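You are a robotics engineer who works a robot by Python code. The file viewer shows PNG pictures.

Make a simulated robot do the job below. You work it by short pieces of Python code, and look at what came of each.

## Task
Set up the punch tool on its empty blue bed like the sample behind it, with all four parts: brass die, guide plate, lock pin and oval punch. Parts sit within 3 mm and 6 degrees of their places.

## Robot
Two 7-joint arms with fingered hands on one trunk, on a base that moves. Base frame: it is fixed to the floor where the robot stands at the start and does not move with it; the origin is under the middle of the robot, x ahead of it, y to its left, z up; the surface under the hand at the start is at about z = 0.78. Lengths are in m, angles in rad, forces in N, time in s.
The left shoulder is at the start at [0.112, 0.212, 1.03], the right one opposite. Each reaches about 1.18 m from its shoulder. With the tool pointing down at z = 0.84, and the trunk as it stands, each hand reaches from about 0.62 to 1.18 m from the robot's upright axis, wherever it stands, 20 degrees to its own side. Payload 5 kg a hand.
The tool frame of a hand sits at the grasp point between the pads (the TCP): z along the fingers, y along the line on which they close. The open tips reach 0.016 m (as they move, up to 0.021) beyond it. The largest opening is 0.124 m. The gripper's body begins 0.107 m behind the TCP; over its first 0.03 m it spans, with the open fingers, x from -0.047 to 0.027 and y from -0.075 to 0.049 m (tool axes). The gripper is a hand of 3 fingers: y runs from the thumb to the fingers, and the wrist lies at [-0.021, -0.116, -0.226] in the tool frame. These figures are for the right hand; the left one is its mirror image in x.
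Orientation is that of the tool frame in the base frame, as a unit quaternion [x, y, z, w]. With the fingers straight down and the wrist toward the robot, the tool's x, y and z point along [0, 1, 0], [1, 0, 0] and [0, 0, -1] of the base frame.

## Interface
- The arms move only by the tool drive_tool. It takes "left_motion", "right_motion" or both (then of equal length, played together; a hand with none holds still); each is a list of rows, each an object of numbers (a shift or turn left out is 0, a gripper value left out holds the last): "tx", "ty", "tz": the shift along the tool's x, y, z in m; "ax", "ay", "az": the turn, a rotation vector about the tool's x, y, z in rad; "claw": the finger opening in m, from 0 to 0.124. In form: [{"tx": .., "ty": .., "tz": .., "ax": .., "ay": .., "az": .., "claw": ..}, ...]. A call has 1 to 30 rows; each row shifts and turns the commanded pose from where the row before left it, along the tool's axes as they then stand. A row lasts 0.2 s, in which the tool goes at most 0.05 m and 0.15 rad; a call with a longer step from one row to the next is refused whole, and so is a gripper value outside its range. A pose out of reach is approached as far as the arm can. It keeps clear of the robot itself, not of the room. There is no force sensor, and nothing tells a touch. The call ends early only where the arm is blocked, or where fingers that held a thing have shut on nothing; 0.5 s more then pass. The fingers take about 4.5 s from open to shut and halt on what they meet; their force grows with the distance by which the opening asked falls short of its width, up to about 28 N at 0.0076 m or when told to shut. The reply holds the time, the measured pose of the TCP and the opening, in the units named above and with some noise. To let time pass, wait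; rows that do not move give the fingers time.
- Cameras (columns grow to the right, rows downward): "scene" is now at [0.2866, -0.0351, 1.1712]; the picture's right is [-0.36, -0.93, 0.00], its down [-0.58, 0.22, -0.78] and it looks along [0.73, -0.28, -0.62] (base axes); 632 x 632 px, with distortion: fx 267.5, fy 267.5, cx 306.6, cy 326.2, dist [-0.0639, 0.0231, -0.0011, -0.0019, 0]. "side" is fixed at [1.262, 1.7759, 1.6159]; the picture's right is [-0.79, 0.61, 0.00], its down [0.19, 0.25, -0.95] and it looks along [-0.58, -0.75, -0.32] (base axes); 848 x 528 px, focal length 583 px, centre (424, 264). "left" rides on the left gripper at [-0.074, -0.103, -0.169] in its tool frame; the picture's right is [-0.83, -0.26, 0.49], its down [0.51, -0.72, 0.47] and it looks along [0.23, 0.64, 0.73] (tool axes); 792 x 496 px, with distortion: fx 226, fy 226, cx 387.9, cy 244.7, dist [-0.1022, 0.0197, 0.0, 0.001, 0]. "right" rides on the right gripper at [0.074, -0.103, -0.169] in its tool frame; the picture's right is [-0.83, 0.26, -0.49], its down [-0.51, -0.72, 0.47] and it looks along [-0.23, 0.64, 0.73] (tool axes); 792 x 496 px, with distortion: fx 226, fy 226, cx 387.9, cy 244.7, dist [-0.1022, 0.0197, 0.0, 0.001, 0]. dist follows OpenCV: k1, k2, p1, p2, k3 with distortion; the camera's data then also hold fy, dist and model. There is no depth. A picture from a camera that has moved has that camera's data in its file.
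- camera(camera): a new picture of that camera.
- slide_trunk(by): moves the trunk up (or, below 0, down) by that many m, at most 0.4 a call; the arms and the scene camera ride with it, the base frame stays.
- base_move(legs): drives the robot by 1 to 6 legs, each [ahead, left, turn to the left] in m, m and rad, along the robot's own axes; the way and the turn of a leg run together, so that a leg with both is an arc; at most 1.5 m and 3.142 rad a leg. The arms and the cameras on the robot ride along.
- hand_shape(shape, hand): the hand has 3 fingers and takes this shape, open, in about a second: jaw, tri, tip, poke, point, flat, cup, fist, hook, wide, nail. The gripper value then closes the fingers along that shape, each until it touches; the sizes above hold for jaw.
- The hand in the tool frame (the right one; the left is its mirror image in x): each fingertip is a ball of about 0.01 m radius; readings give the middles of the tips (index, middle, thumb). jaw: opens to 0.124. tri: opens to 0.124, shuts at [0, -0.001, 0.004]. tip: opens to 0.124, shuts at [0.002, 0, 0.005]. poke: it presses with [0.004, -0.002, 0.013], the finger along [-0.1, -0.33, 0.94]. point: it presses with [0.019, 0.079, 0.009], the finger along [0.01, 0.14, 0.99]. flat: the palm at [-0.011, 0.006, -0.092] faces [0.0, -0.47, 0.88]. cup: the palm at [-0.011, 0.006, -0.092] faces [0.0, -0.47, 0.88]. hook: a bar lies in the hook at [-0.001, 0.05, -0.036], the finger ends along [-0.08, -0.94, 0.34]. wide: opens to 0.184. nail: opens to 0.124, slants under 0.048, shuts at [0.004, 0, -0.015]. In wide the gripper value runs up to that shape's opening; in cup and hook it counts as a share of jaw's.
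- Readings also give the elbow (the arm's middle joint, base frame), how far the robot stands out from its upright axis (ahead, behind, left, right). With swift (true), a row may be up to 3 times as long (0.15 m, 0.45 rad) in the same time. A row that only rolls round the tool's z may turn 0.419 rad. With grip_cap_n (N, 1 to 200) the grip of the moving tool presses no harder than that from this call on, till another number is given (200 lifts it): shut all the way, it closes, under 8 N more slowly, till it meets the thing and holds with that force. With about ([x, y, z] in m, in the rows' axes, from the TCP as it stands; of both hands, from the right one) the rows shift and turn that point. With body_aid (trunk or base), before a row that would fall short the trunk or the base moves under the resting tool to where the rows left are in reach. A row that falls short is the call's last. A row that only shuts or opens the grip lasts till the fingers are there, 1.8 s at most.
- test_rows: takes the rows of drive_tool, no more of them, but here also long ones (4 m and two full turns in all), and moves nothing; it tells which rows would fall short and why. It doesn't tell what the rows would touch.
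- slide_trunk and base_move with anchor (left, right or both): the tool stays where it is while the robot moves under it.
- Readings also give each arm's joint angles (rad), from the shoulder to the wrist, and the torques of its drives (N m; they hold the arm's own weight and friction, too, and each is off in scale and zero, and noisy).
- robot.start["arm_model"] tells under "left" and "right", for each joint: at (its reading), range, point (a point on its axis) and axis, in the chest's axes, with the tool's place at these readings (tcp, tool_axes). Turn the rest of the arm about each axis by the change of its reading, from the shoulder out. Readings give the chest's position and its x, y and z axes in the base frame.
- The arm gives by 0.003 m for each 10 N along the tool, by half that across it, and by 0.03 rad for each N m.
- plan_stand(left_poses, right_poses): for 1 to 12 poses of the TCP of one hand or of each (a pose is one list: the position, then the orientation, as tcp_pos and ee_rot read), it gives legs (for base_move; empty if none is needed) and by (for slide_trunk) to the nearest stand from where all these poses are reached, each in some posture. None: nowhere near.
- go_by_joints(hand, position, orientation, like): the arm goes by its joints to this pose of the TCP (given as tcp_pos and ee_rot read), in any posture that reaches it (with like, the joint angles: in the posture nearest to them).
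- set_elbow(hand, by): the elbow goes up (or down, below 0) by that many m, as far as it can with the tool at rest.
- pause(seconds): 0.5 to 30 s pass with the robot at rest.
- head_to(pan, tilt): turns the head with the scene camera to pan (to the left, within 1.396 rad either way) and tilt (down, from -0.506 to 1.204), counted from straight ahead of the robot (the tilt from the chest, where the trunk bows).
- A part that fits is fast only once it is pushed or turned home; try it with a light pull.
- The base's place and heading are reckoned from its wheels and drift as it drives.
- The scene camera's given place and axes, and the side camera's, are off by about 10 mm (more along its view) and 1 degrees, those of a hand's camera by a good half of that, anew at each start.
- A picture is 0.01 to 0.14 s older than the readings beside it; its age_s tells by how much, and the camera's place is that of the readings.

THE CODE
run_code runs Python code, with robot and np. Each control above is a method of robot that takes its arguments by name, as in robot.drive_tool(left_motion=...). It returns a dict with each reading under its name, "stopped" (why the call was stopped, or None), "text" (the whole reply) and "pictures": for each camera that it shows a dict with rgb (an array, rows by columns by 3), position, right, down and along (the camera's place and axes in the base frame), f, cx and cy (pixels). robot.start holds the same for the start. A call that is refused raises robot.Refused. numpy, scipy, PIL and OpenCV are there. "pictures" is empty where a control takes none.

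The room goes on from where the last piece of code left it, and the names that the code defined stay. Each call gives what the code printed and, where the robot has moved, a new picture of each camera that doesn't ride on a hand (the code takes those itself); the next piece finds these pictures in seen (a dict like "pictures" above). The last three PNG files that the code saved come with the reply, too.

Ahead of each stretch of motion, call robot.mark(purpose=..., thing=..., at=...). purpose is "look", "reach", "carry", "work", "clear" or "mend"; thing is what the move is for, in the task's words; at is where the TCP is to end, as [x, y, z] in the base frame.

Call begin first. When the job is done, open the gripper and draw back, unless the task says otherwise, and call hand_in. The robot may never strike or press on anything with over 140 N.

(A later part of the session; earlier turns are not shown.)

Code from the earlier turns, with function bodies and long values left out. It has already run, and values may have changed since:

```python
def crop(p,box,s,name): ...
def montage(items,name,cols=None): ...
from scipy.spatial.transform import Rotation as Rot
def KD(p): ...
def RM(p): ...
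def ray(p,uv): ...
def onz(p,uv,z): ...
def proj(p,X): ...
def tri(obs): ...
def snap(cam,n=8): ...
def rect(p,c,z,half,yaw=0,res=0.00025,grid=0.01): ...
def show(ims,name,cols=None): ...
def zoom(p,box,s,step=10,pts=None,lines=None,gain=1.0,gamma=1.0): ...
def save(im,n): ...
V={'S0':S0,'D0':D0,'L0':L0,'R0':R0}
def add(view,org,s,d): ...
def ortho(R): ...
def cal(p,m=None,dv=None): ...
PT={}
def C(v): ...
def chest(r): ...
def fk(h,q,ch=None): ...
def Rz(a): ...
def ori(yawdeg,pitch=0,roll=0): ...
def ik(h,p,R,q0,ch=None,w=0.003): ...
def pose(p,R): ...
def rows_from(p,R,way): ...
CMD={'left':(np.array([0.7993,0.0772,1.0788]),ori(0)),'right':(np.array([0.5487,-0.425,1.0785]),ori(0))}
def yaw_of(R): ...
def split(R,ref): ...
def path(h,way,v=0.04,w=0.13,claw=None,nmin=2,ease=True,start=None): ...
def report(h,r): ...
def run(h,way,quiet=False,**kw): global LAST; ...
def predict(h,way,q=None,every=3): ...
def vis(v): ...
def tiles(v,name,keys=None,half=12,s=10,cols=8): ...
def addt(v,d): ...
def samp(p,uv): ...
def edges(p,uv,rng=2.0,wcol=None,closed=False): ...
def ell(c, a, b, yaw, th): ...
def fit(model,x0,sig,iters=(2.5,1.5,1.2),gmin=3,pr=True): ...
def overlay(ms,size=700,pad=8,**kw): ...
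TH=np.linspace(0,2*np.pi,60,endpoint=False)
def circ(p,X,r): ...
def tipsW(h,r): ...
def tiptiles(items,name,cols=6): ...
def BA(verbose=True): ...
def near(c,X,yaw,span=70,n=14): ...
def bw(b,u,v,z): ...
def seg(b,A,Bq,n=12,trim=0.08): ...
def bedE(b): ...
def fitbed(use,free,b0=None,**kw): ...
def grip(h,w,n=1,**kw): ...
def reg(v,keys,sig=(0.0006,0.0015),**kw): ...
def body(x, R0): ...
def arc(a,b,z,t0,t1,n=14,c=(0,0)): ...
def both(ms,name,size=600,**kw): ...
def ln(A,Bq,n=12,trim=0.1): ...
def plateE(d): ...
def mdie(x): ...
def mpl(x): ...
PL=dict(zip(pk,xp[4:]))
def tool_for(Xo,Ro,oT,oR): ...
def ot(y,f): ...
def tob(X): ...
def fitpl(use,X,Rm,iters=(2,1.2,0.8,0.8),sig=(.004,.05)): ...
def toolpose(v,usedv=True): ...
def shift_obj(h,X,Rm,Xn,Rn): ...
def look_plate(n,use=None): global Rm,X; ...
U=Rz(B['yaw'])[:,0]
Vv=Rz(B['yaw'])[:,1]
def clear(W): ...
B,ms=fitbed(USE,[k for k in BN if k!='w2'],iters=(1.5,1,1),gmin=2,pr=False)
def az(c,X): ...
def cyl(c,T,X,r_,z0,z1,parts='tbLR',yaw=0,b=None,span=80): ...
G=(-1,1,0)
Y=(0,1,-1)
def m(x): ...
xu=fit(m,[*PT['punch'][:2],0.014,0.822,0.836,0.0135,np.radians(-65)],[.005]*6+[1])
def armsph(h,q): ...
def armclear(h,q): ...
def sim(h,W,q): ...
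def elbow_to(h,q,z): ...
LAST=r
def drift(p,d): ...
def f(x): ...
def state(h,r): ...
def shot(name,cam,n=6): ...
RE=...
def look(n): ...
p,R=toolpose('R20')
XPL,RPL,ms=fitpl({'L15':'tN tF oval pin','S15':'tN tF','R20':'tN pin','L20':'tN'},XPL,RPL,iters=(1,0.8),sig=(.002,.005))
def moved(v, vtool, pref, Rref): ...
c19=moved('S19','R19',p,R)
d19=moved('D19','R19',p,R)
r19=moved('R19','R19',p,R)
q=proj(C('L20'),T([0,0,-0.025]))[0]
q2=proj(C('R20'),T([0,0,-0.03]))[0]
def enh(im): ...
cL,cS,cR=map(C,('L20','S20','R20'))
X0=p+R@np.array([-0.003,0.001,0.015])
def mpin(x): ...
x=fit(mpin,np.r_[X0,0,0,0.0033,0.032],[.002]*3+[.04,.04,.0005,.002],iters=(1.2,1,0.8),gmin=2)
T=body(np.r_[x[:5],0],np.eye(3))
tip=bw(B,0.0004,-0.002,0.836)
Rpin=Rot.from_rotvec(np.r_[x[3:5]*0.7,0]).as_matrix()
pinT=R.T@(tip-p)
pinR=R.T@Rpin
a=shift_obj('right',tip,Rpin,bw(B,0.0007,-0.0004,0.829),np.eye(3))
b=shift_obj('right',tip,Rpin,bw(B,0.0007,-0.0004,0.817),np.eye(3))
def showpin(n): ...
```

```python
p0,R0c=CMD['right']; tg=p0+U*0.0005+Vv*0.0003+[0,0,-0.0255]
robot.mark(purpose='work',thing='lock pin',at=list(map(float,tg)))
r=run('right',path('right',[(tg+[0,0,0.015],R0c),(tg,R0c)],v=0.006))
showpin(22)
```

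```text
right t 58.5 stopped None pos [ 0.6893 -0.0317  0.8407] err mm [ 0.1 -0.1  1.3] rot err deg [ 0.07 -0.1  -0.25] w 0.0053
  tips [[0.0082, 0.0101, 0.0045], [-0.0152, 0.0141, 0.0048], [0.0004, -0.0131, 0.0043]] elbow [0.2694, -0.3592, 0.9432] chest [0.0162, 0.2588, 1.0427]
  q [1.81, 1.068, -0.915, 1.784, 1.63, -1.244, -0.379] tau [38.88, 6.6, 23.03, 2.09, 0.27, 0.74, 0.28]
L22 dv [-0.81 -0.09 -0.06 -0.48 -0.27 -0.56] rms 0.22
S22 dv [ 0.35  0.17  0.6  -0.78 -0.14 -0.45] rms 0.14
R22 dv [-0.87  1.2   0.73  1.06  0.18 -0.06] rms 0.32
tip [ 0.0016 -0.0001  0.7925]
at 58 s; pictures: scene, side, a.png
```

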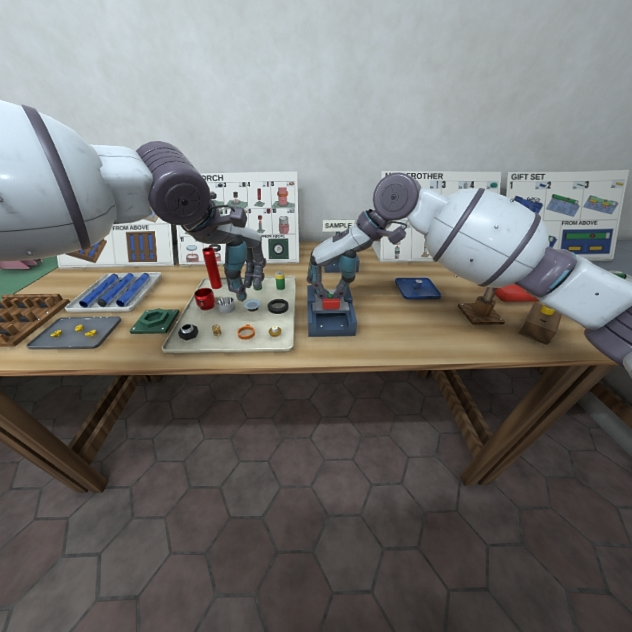

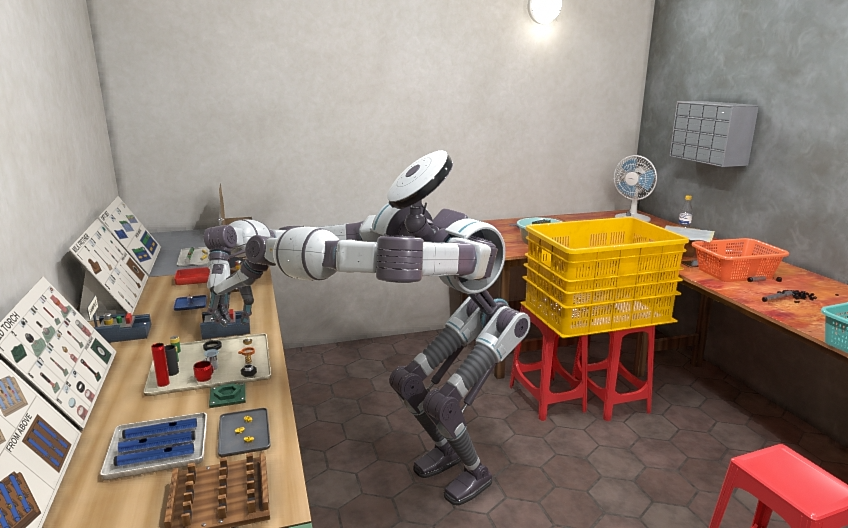

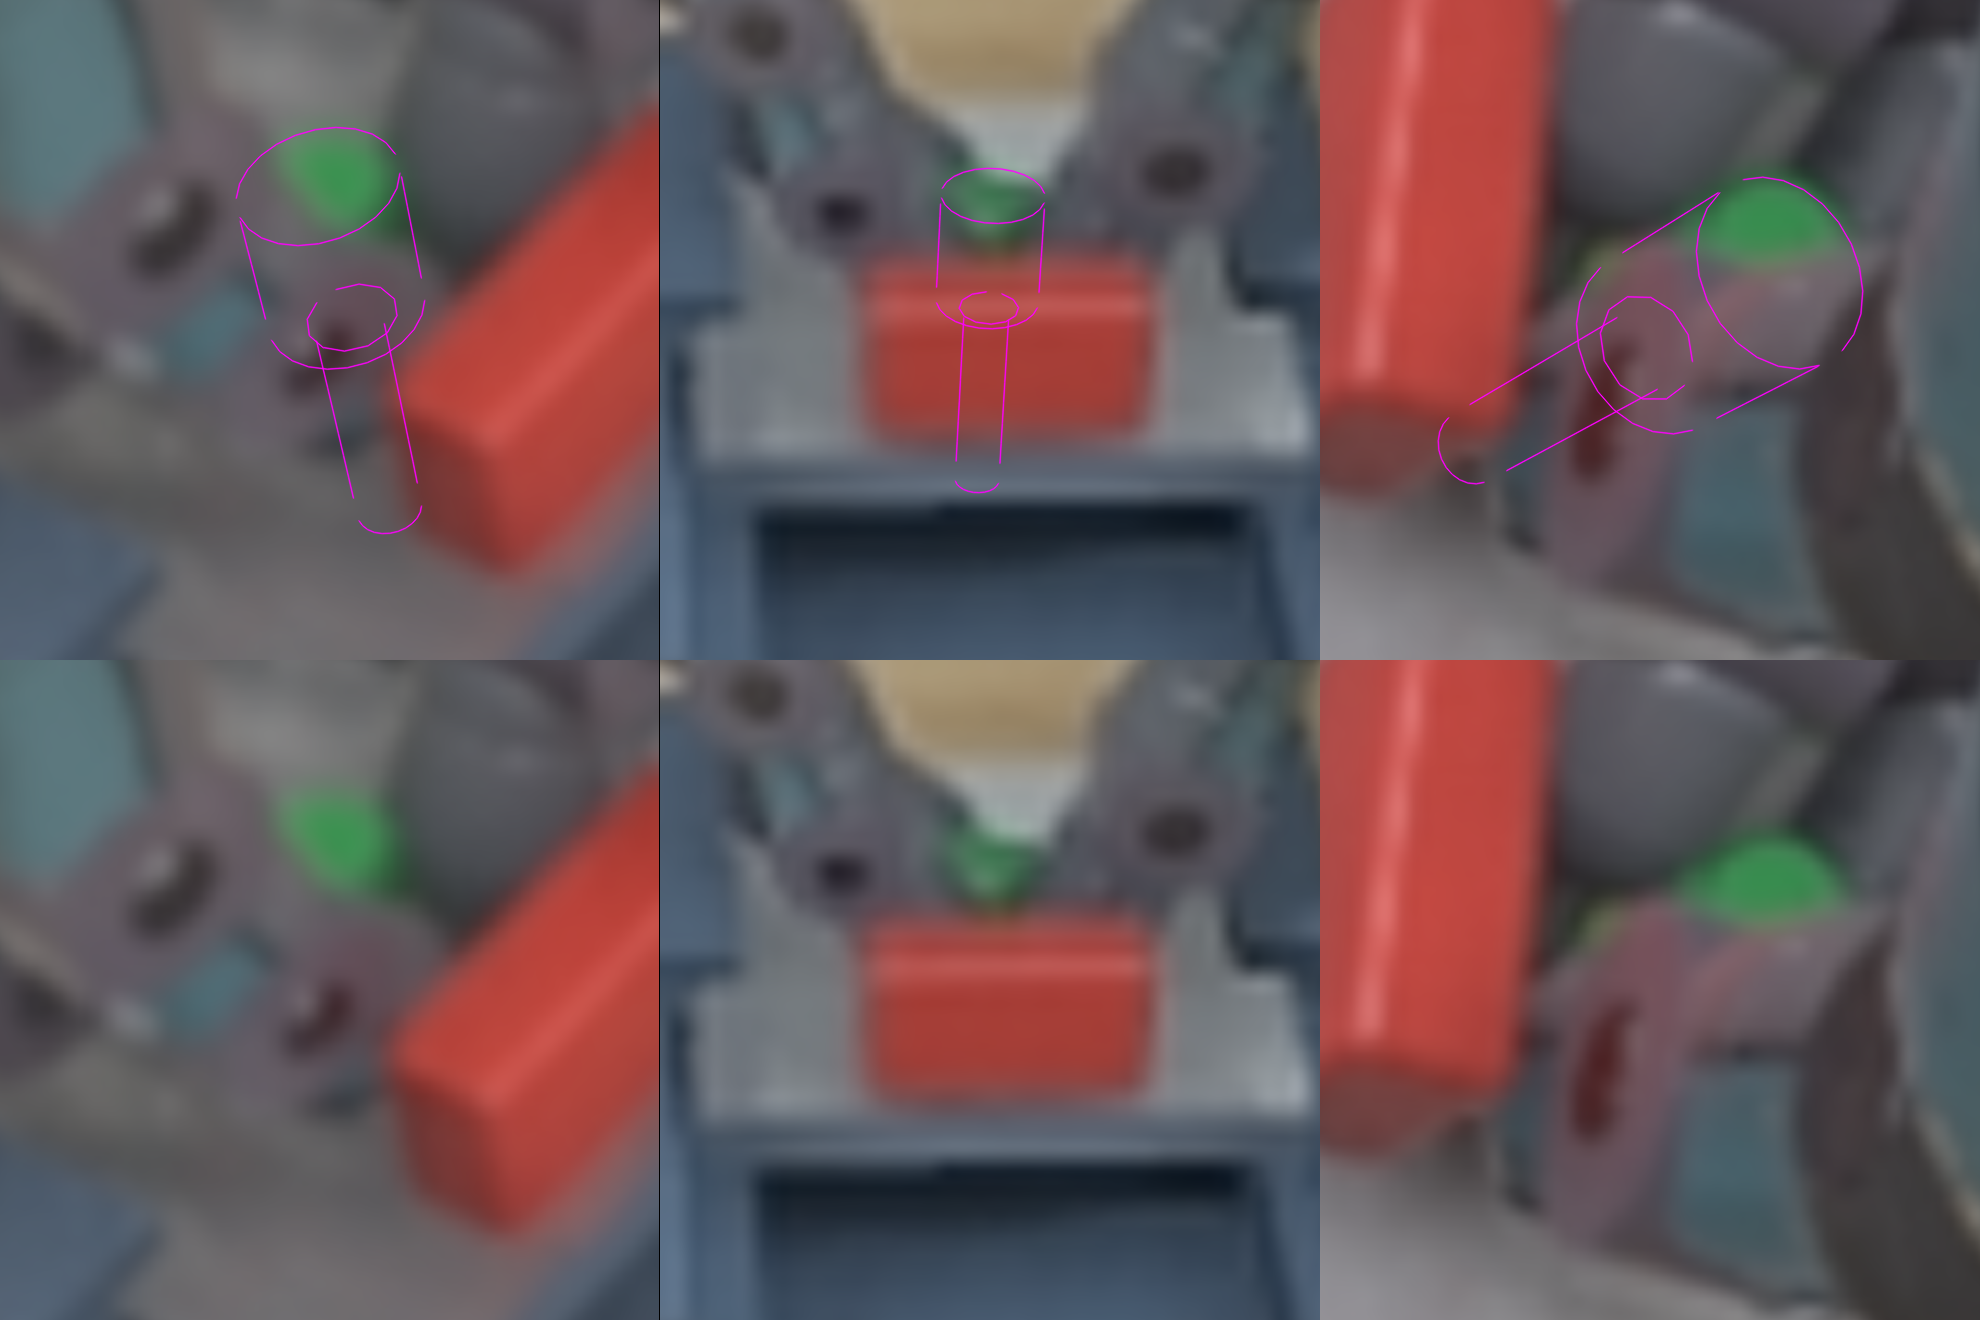

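```python
p0,R0c=CMD['right']; Ru=ori(30); pgu=np.array([xu[0],xu[1]+0.0004,0.8505])-Ru@np.array([-0.003,0.001,0])
Wc=[(p0,R0c,0.017)]+path('right',[(p0+[0,0,0.03],R0c)],v=0.03,claw=0.017)
W=path('right',[(p0+[-0.02,-0.012,0.055],R0c),([0.52,-0.135,0.905],ori(52)),([0.395,-0.29,0.91],ori(42)),([0.385,-0.43,0.91],ori(34)),([pgu[0]-0.006,pgu[1]+0.002,0.90],Ru),([pgu[0],pgu[1],0.888],Ru)],claw=0.034,start=Wc[-1][:2])
c,q=sim('right',Wc+W,np.array(LAST['right_joint angles'])); print(len(W),c,clear(W),fk('right',q,chest(LAST))[2][3])
t=robot.test_rows(right_motion=rows_from(*CMD['right'],Wc+W+[(pgu,Ru)]))['text']; print(t); assert 'every row' in t and clear(W).min()>15 and c.min()>40
robot.mark(purpose='clear',thing='lock pin',at=list(map(float,Wc[-1][0])))
r=run('right',Wc); assert not r['stopped']
look(23)
T=lambda Q:np.asarray(Q)+bw(B,0.0006,-0.0003,0.8243)
both([(c,e) for c in map(C,('L23','S23','R23')) for e in cyl(c,T,XPL,0.0075,0,0.0177,'tnbLR')],'a.png',660,pad=14,gamma=0.8)
```

```text
19 [ 73.  75.  77.  76.  73.  69.  70.  79.  96. 109. 104. 107. 117. 131. 144. 153. 163. 176. 193. 199. 191. 183. 178.] [196. 178. 147. 121. 102.  95. 101. 111. 117. 116. 114. 111.  81.  53.  43.  45.  35.  24.  22.] [-0.0514 -0.4219  1.0874]
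every row is in reach
right fingertips at the last pose, as now bent (base frame): [[0.457, -0.49, 0.845], [0.472, -0.508, 0.844], [0.44, -0.507, 0.845]]
right t 60.5 stopped None pos [ 0.6896 -0.032   0.8708] err mm [ 0.4 -0.4  1.4] rot err deg [ 0.07 -0.1  -0.25] w 0.0163
  tips [[0.0086, 0.019, 0.0049], [-0.0163, 0.0183, 0.0049], [0.0002, -0.0196, 0.0037]] elbow [0.281, -0.3567, 0.9551] chest [0.0166, 0.2588, 1.0422]
  q [1.864, 1.065, -0.92, 1.778, 1.653, -1.281, -0.363] tau [40.74, 5.57, 24.77, 1.85, 0.51, 0.74, 0.31]
L23 dv [-0.77 -0.05 -0.07 -0.42 -0.06 -0.58] rms 0.15
S23 dv [ 0.37  0.11  0.26 -0.72 -0.16 -0.51] rms 0.14
R23 dv [ 0.02  1.16  0.57  0.45  0.55 -0.64] rms 0.26
at 61 s; pictures: scene, side, a.png
```

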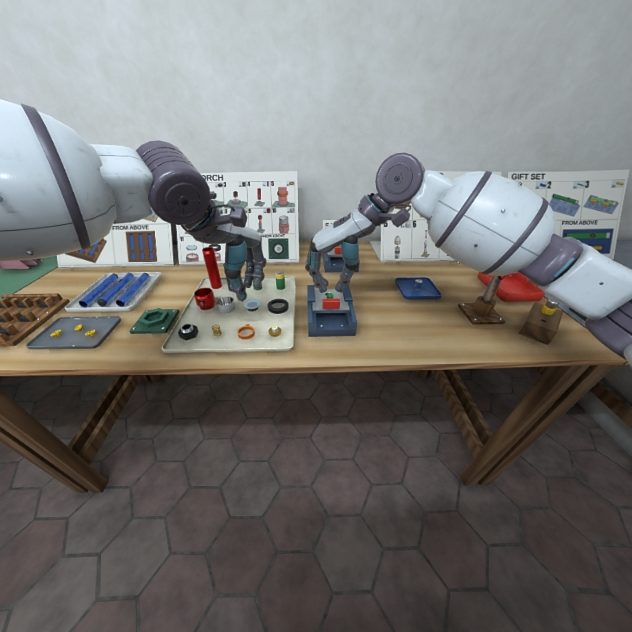

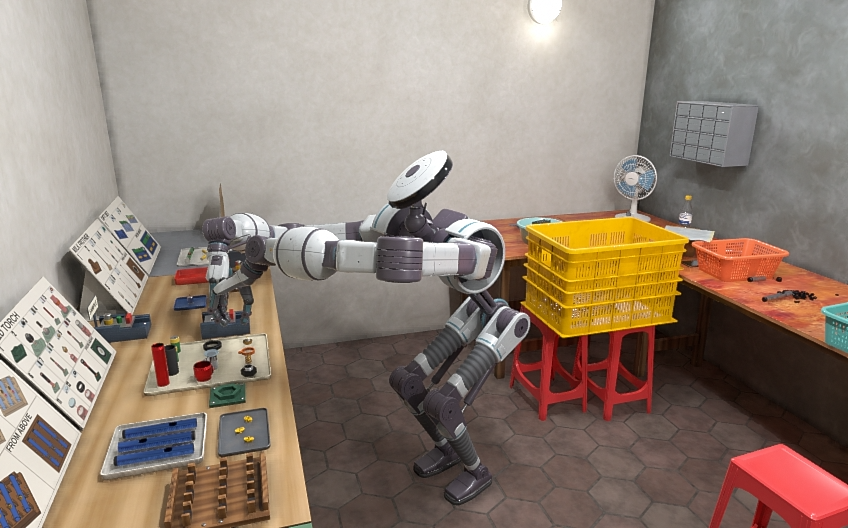

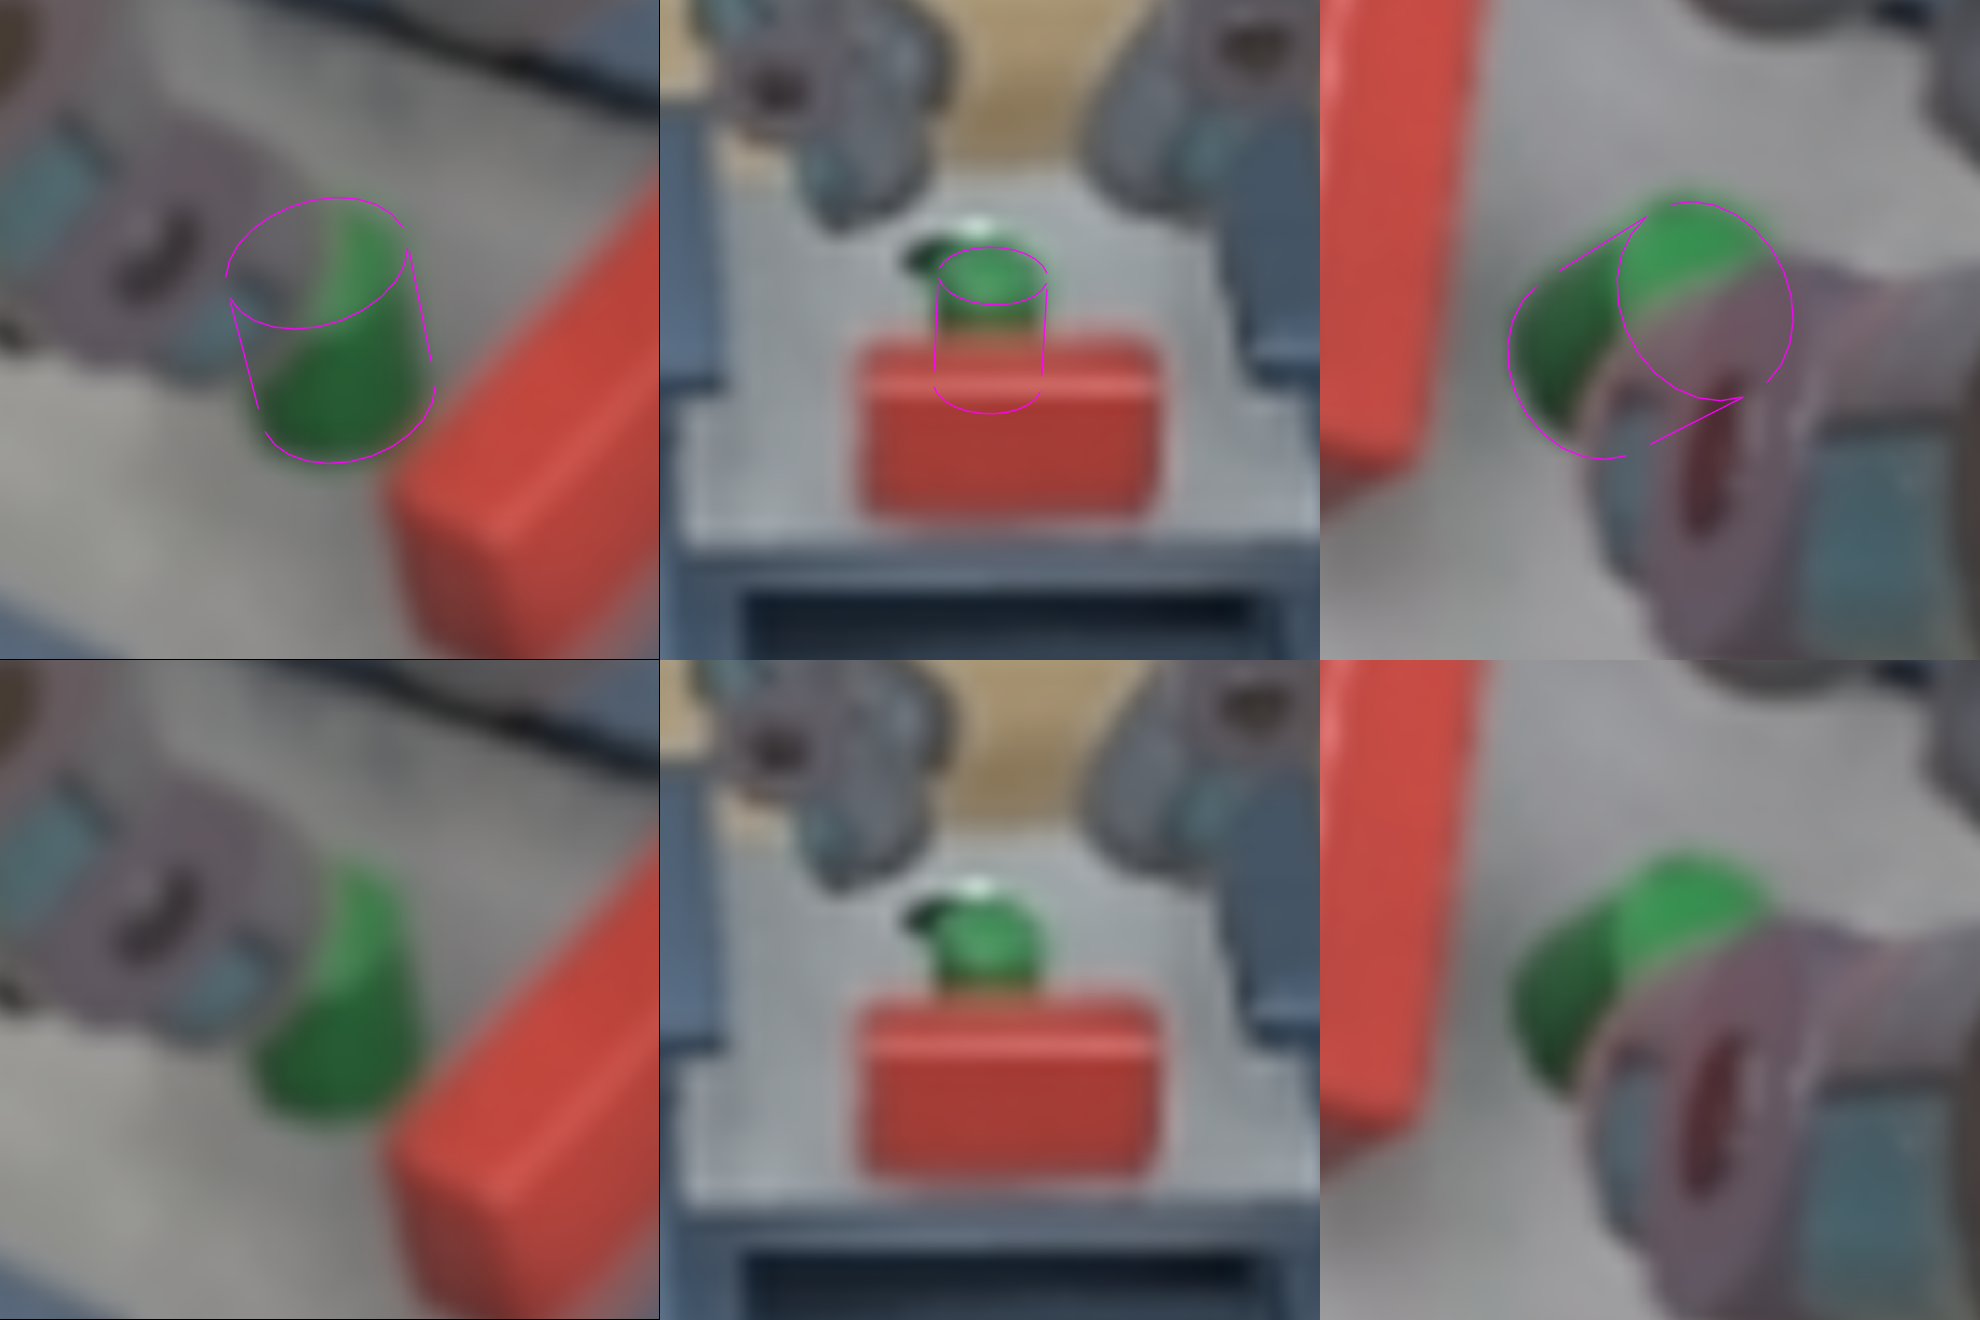

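```python
robot.mark(purpose='reach',thing='oval punch',at=list(map(float,pgu)))
r=run('right',W)
shot('S24','scene');shot('R24','right');shot('L24','left');shot('D24','side')
T=lambda Q:np.asarray(Q)+[xu[0],xu[1],0]; Xu=PT['punch']
both([(c,e) for c in map(C,('R24','S24','S23')) for e in cyl(c,T,Xu,0.013,0.822,0.836,'nbLR')+cyl(c,T,Xu,0.0115,0.836,0.852,'tnLR')],'a.png',660,pad=14,gamma=0.8)
save(zoom(V['R24'],(0,0,792,496),2.4,50,pts=vis('R24').values()),'b.png')
```

```text
right t 64.7 stopped None pos [ 0.4509 -0.4995  0.8871] err mm [-1.5  1.2 -0.9] rot err deg [-0.06 -0.1  -0.11] w 0.0321
  tips [[0.01, 0.0262, 0.0048], [-0.0161, 0.0271, 0.0052], [-0.0007, -0.0278, 0.0029]] elbow [-0.0574, -0.4207, 1.0986] chest [0.0164, 0.2588, 1.0424]
  q [1.745, 1.862, -1.065, 1.543, 2.204, -1.157, -0.904] tau [11.73, 14.44, 25.35, -1.68, 0.79, 0.45, 0.25]
at 65 s; pictures: scene, side, a.png, b.png
```

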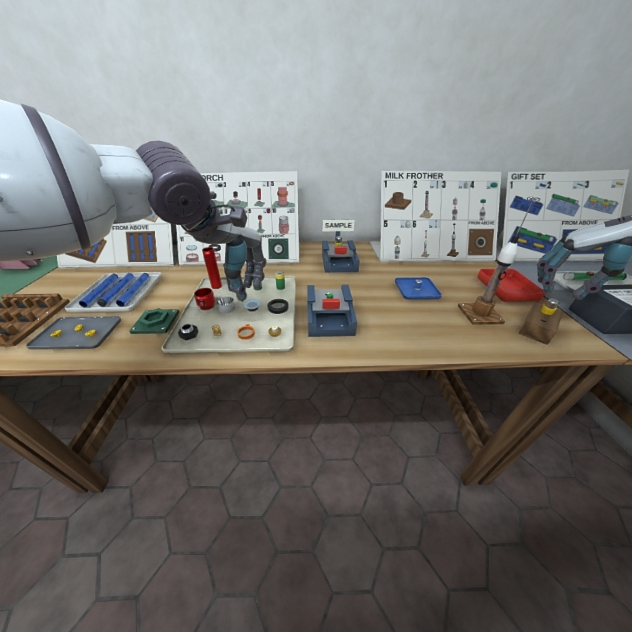

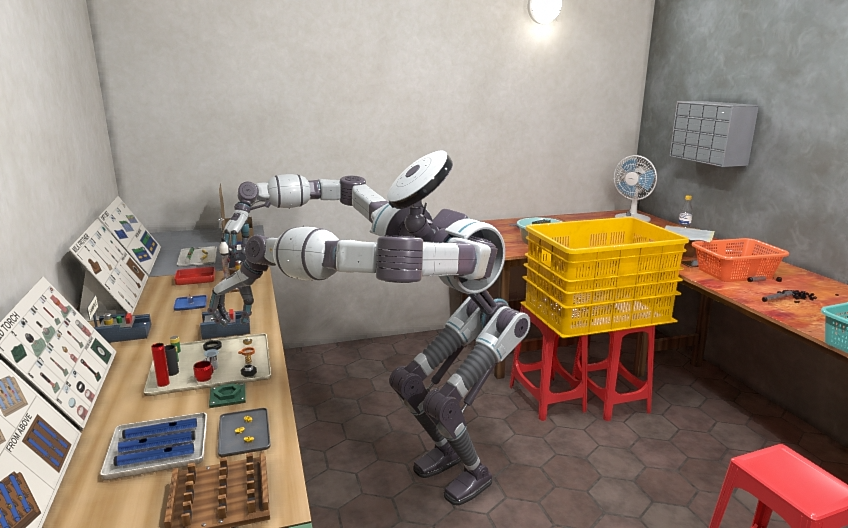

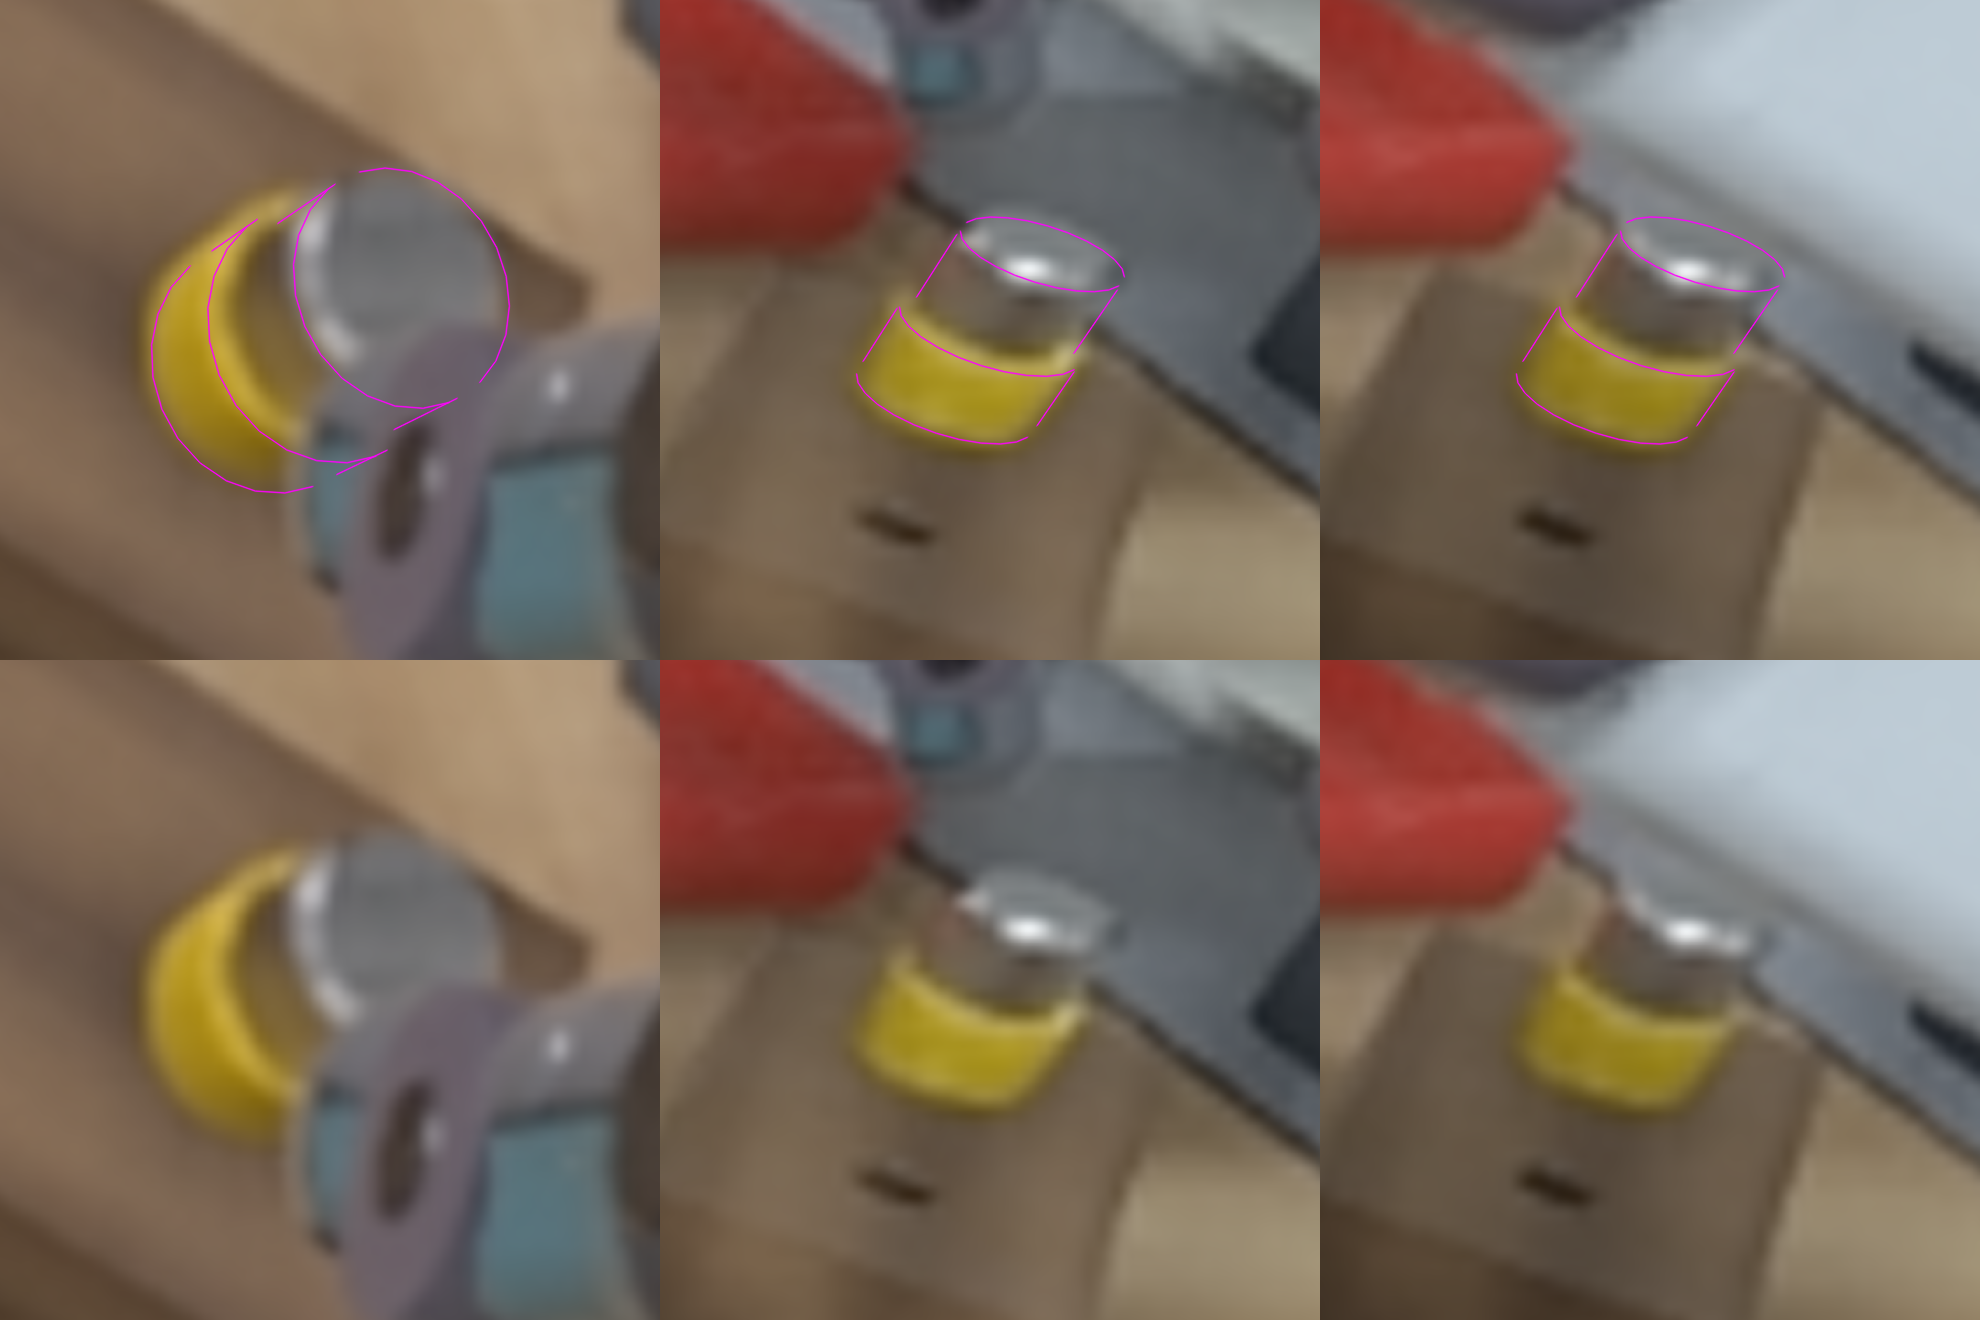

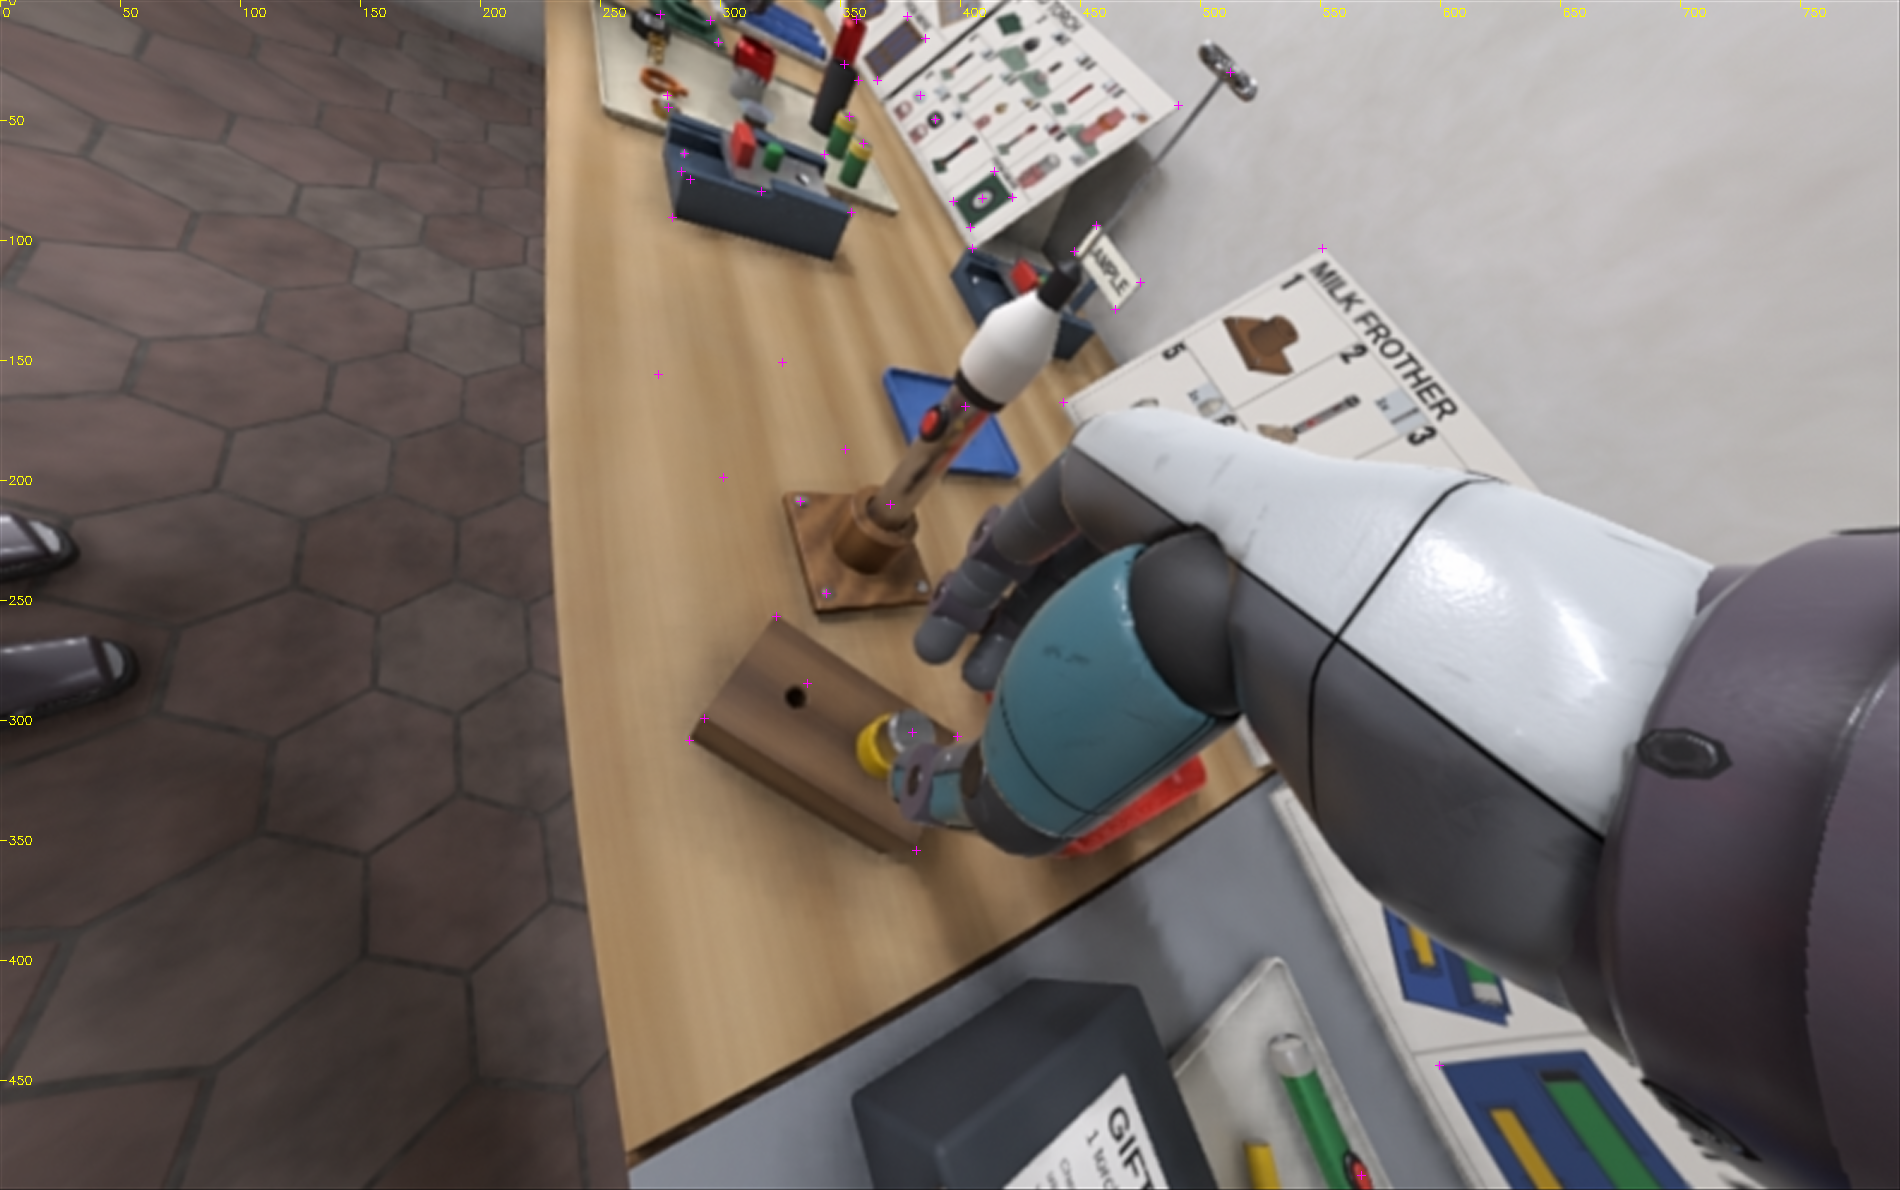

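```python
print(toolpose('R24')[0],CMD['right'][0])
pgu[2]=0.8512; pgu[:2]+=[0.0003,-0.0003]
r=run('right',path('right',[(pgu,Ru)],v=0.02)); assert not r['stopped']
r=grip('right',0.0,1,grip_cap_n=12)
shot('R25','right');shot('S25','scene')
assert 0.009<r['right_gripper_width']<0.022
robot.mark(purpose='carry',thing='oval punch',at=[0.72,-0.044,0.854])
r=run('right',path('right',[(pgu+[0,0,0.05],Ru)],v=0.012))
shot('S26','scene');shot('R26','right');shot('L26','left');shot('D26','side')
T=lambda Q:np.asarray(Q)+[xu[0],xu[1],0.05]
both([(c,e) for c in map(C,('R26','S26','D26')) for e in cyl(c,T,Xu,0.013,0.822,0.836,'nbLR')+cyl(c,T,Xu,0.011,0.836,0.853,'tnLR')+[T(arc(.01,.01,0.7715,0,360,30))]],'a.png',660,pad=6,gamma=0.8)
```

```text
[ 0.4514 -0.4995  0.887 ] [ 0.4524 -0.5007  0.888 ]
right t 66.0 stopped None pos [ 0.4521 -0.5009  0.8501] err mm [-0.6  0.1 -1.1] rot err deg [-0.11 -0.2  -0.11] w 0.0321
  tips [[0.01, 0.0262, 0.0048], [-0.0161, 0.0271, 0.0052], [-0.0007, -0.0278, 0.0029]] elbow [-0.0549, -0.4234, 1.0913] chest [0.0169, 0.258, 1.0436]
  q [1.766, 1.857, -1.154, 1.552, 2.213, -1.096, -0.941] tau [11.76, 13.89, 26.03, -1.64, 0.77, 0.38, 0.33]
right t 67.5 stopped None pos [ 0.452  -0.5009  0.85  ] err mm [-0.7  0.1 -1.2] rot err deg [-0.11 -0.2  -0.11] w 0.0116
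  tips [[0.0078, 0.0133, 0.0054], [-0.0163, 0.0154, 0.0048], [0.0, -0.0192, 0.0031]] elbow [-0.0549, -0.4234, 1.0913] chest [0.0168, 0.2579, 1.0436]
  q [1.766, 1.857, -1.154, 1.552, 2.213, -1.094, -0.941] tau [11.93, 13.77, 25.55, -1.9, 0.76, 0.33, 0.26]
right t 69.4 stopped None pos [ 0.4514 -0.4997  0.9001] err mm [-1.3  1.3 -1.1] rot err deg [-0.11 -0.2  -0.11] w 0.0108
  tips [[0.009, 0.0122, 0.006], [-0.0163, 0.0154, 0.0048], [0.0009, -0.0184, 0.0034]] elbow [-0.0504, -0.4211, 1.0964] chest [0.0168, 0.2579, 1.0436]
  q [1.766, 1.855, -1.051, 1.538, 2.185, -1.187, -0.885] tau [11.78, 13.39, 26.1, -1.53, 1.01, 0.45, 0.28]
at 69 s; pictures: scene, side, a.png
```

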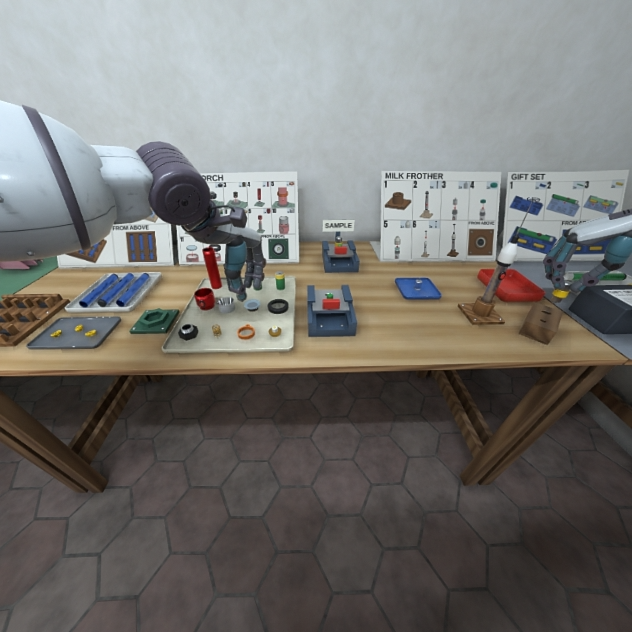

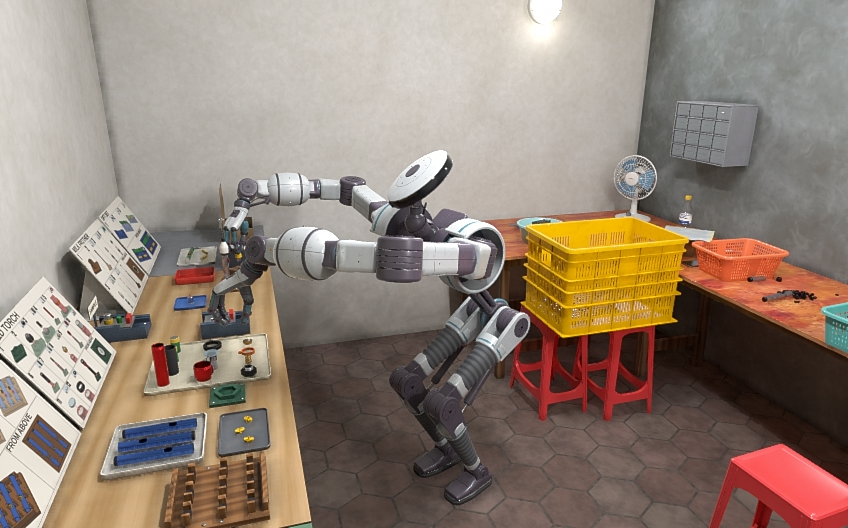

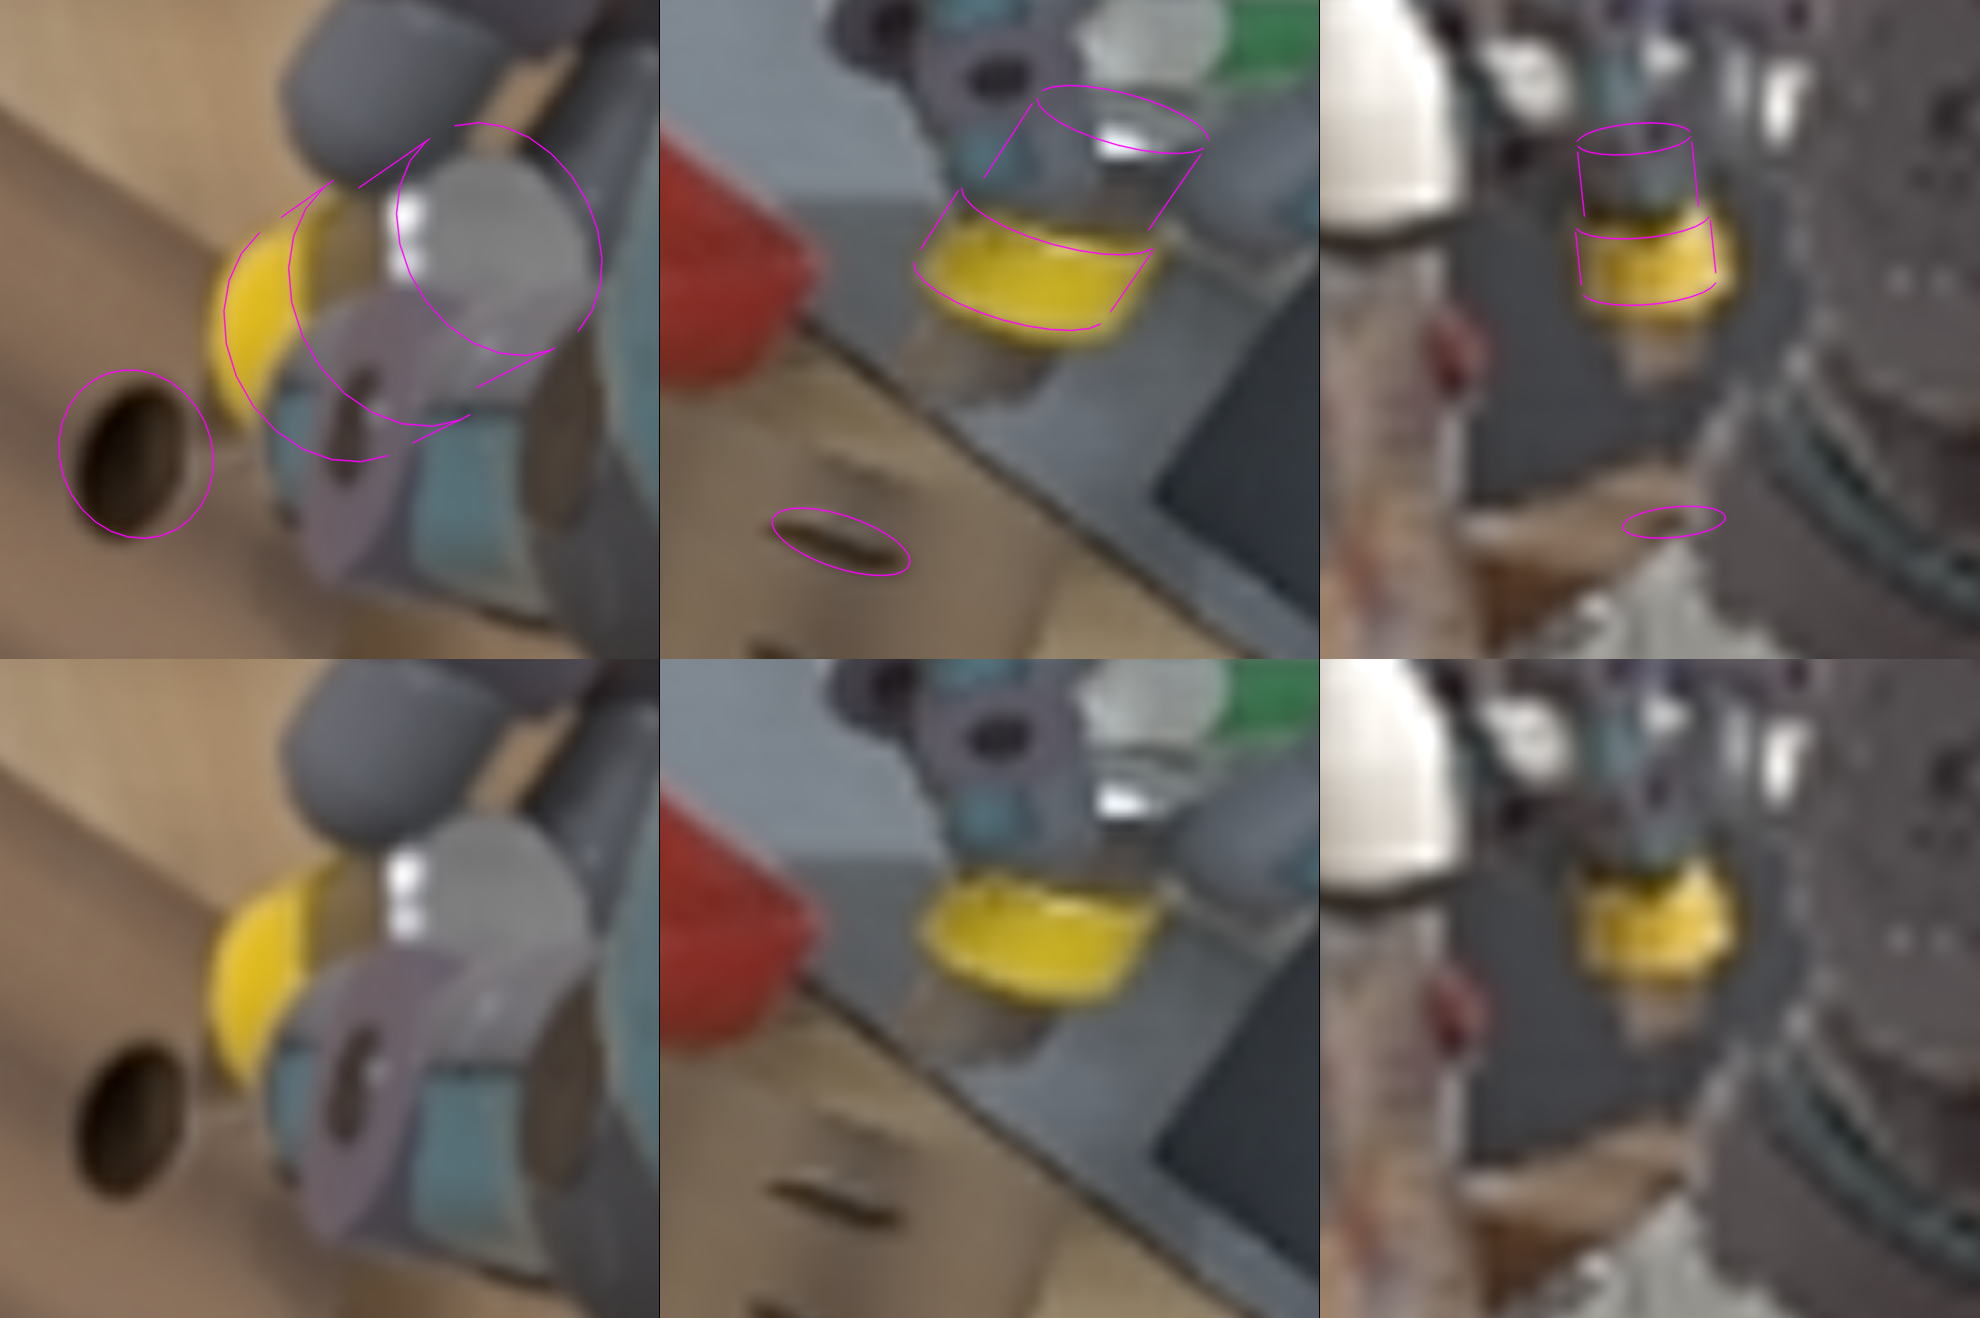

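```python
cR,cS,cD=map(C,('R26','S26','D26'))
m=lambda x:[(cR,ell([x[0],x[1],0.821],x[2],x[3],x[4],TH))]
xh=fit(m,[xu[0],xu[1],0.0097,0.0062,np.radians(-65.8)],[.003]*4+[.5]); print(np.degrees(xh[4]))
p,R=toolpose('R26'); X0=np.array([xu[0]-0.001,xu[1],0.871]); print(p)
def mpu(x):
    T=body(np.r_[x[:5],0],np.eye(3))
    return [(cS,e,Y) for e in cyl(cS,T,X0,0.013,0,0.013,'bLR')]+[(cD,e,Y) for e in cyl(cD,T,X0,0.013,0,0.013,'bLR')]+[(cR,T(arc(.013,.013,0,75,160,12)),Y),(cR,T(arc(.0105,.0105,0.031,-20,50,10)))]
x=fit(mpu,np.r_[X0,0,0],[.002]*3+[.03,.03]); print(R.T@(x[:3]-p),np.degrees(x[3:]))
both(mpu(x),'a.png')
ims=[]
for v in ('R25','R26'): ims.append(zoom(V[v],(365,270,425,330),14,10,gamma=0.8))
show(ims,'b.png')
```

```text
fit [ 0.4539 -0.5036  0.01    0.0065 -1.1296] 
 sd [0.0001 0.0001 0.0001 0.0001 0.0203] rms px 0.11
-64.72232836413716
[ 0.4528 -0.5012  0.8997]
fit [ 0.4531 -0.5041  0.8712 -0.0036  0.0045] 
 sd [0.0002 0.0001 0.0002 0.0167 0.0145] rms px 0.24
[-0.0026 -0.0012  0.0286] [-0.2044  0.2558]
at 69 s; pictures: a.png, b.png
```

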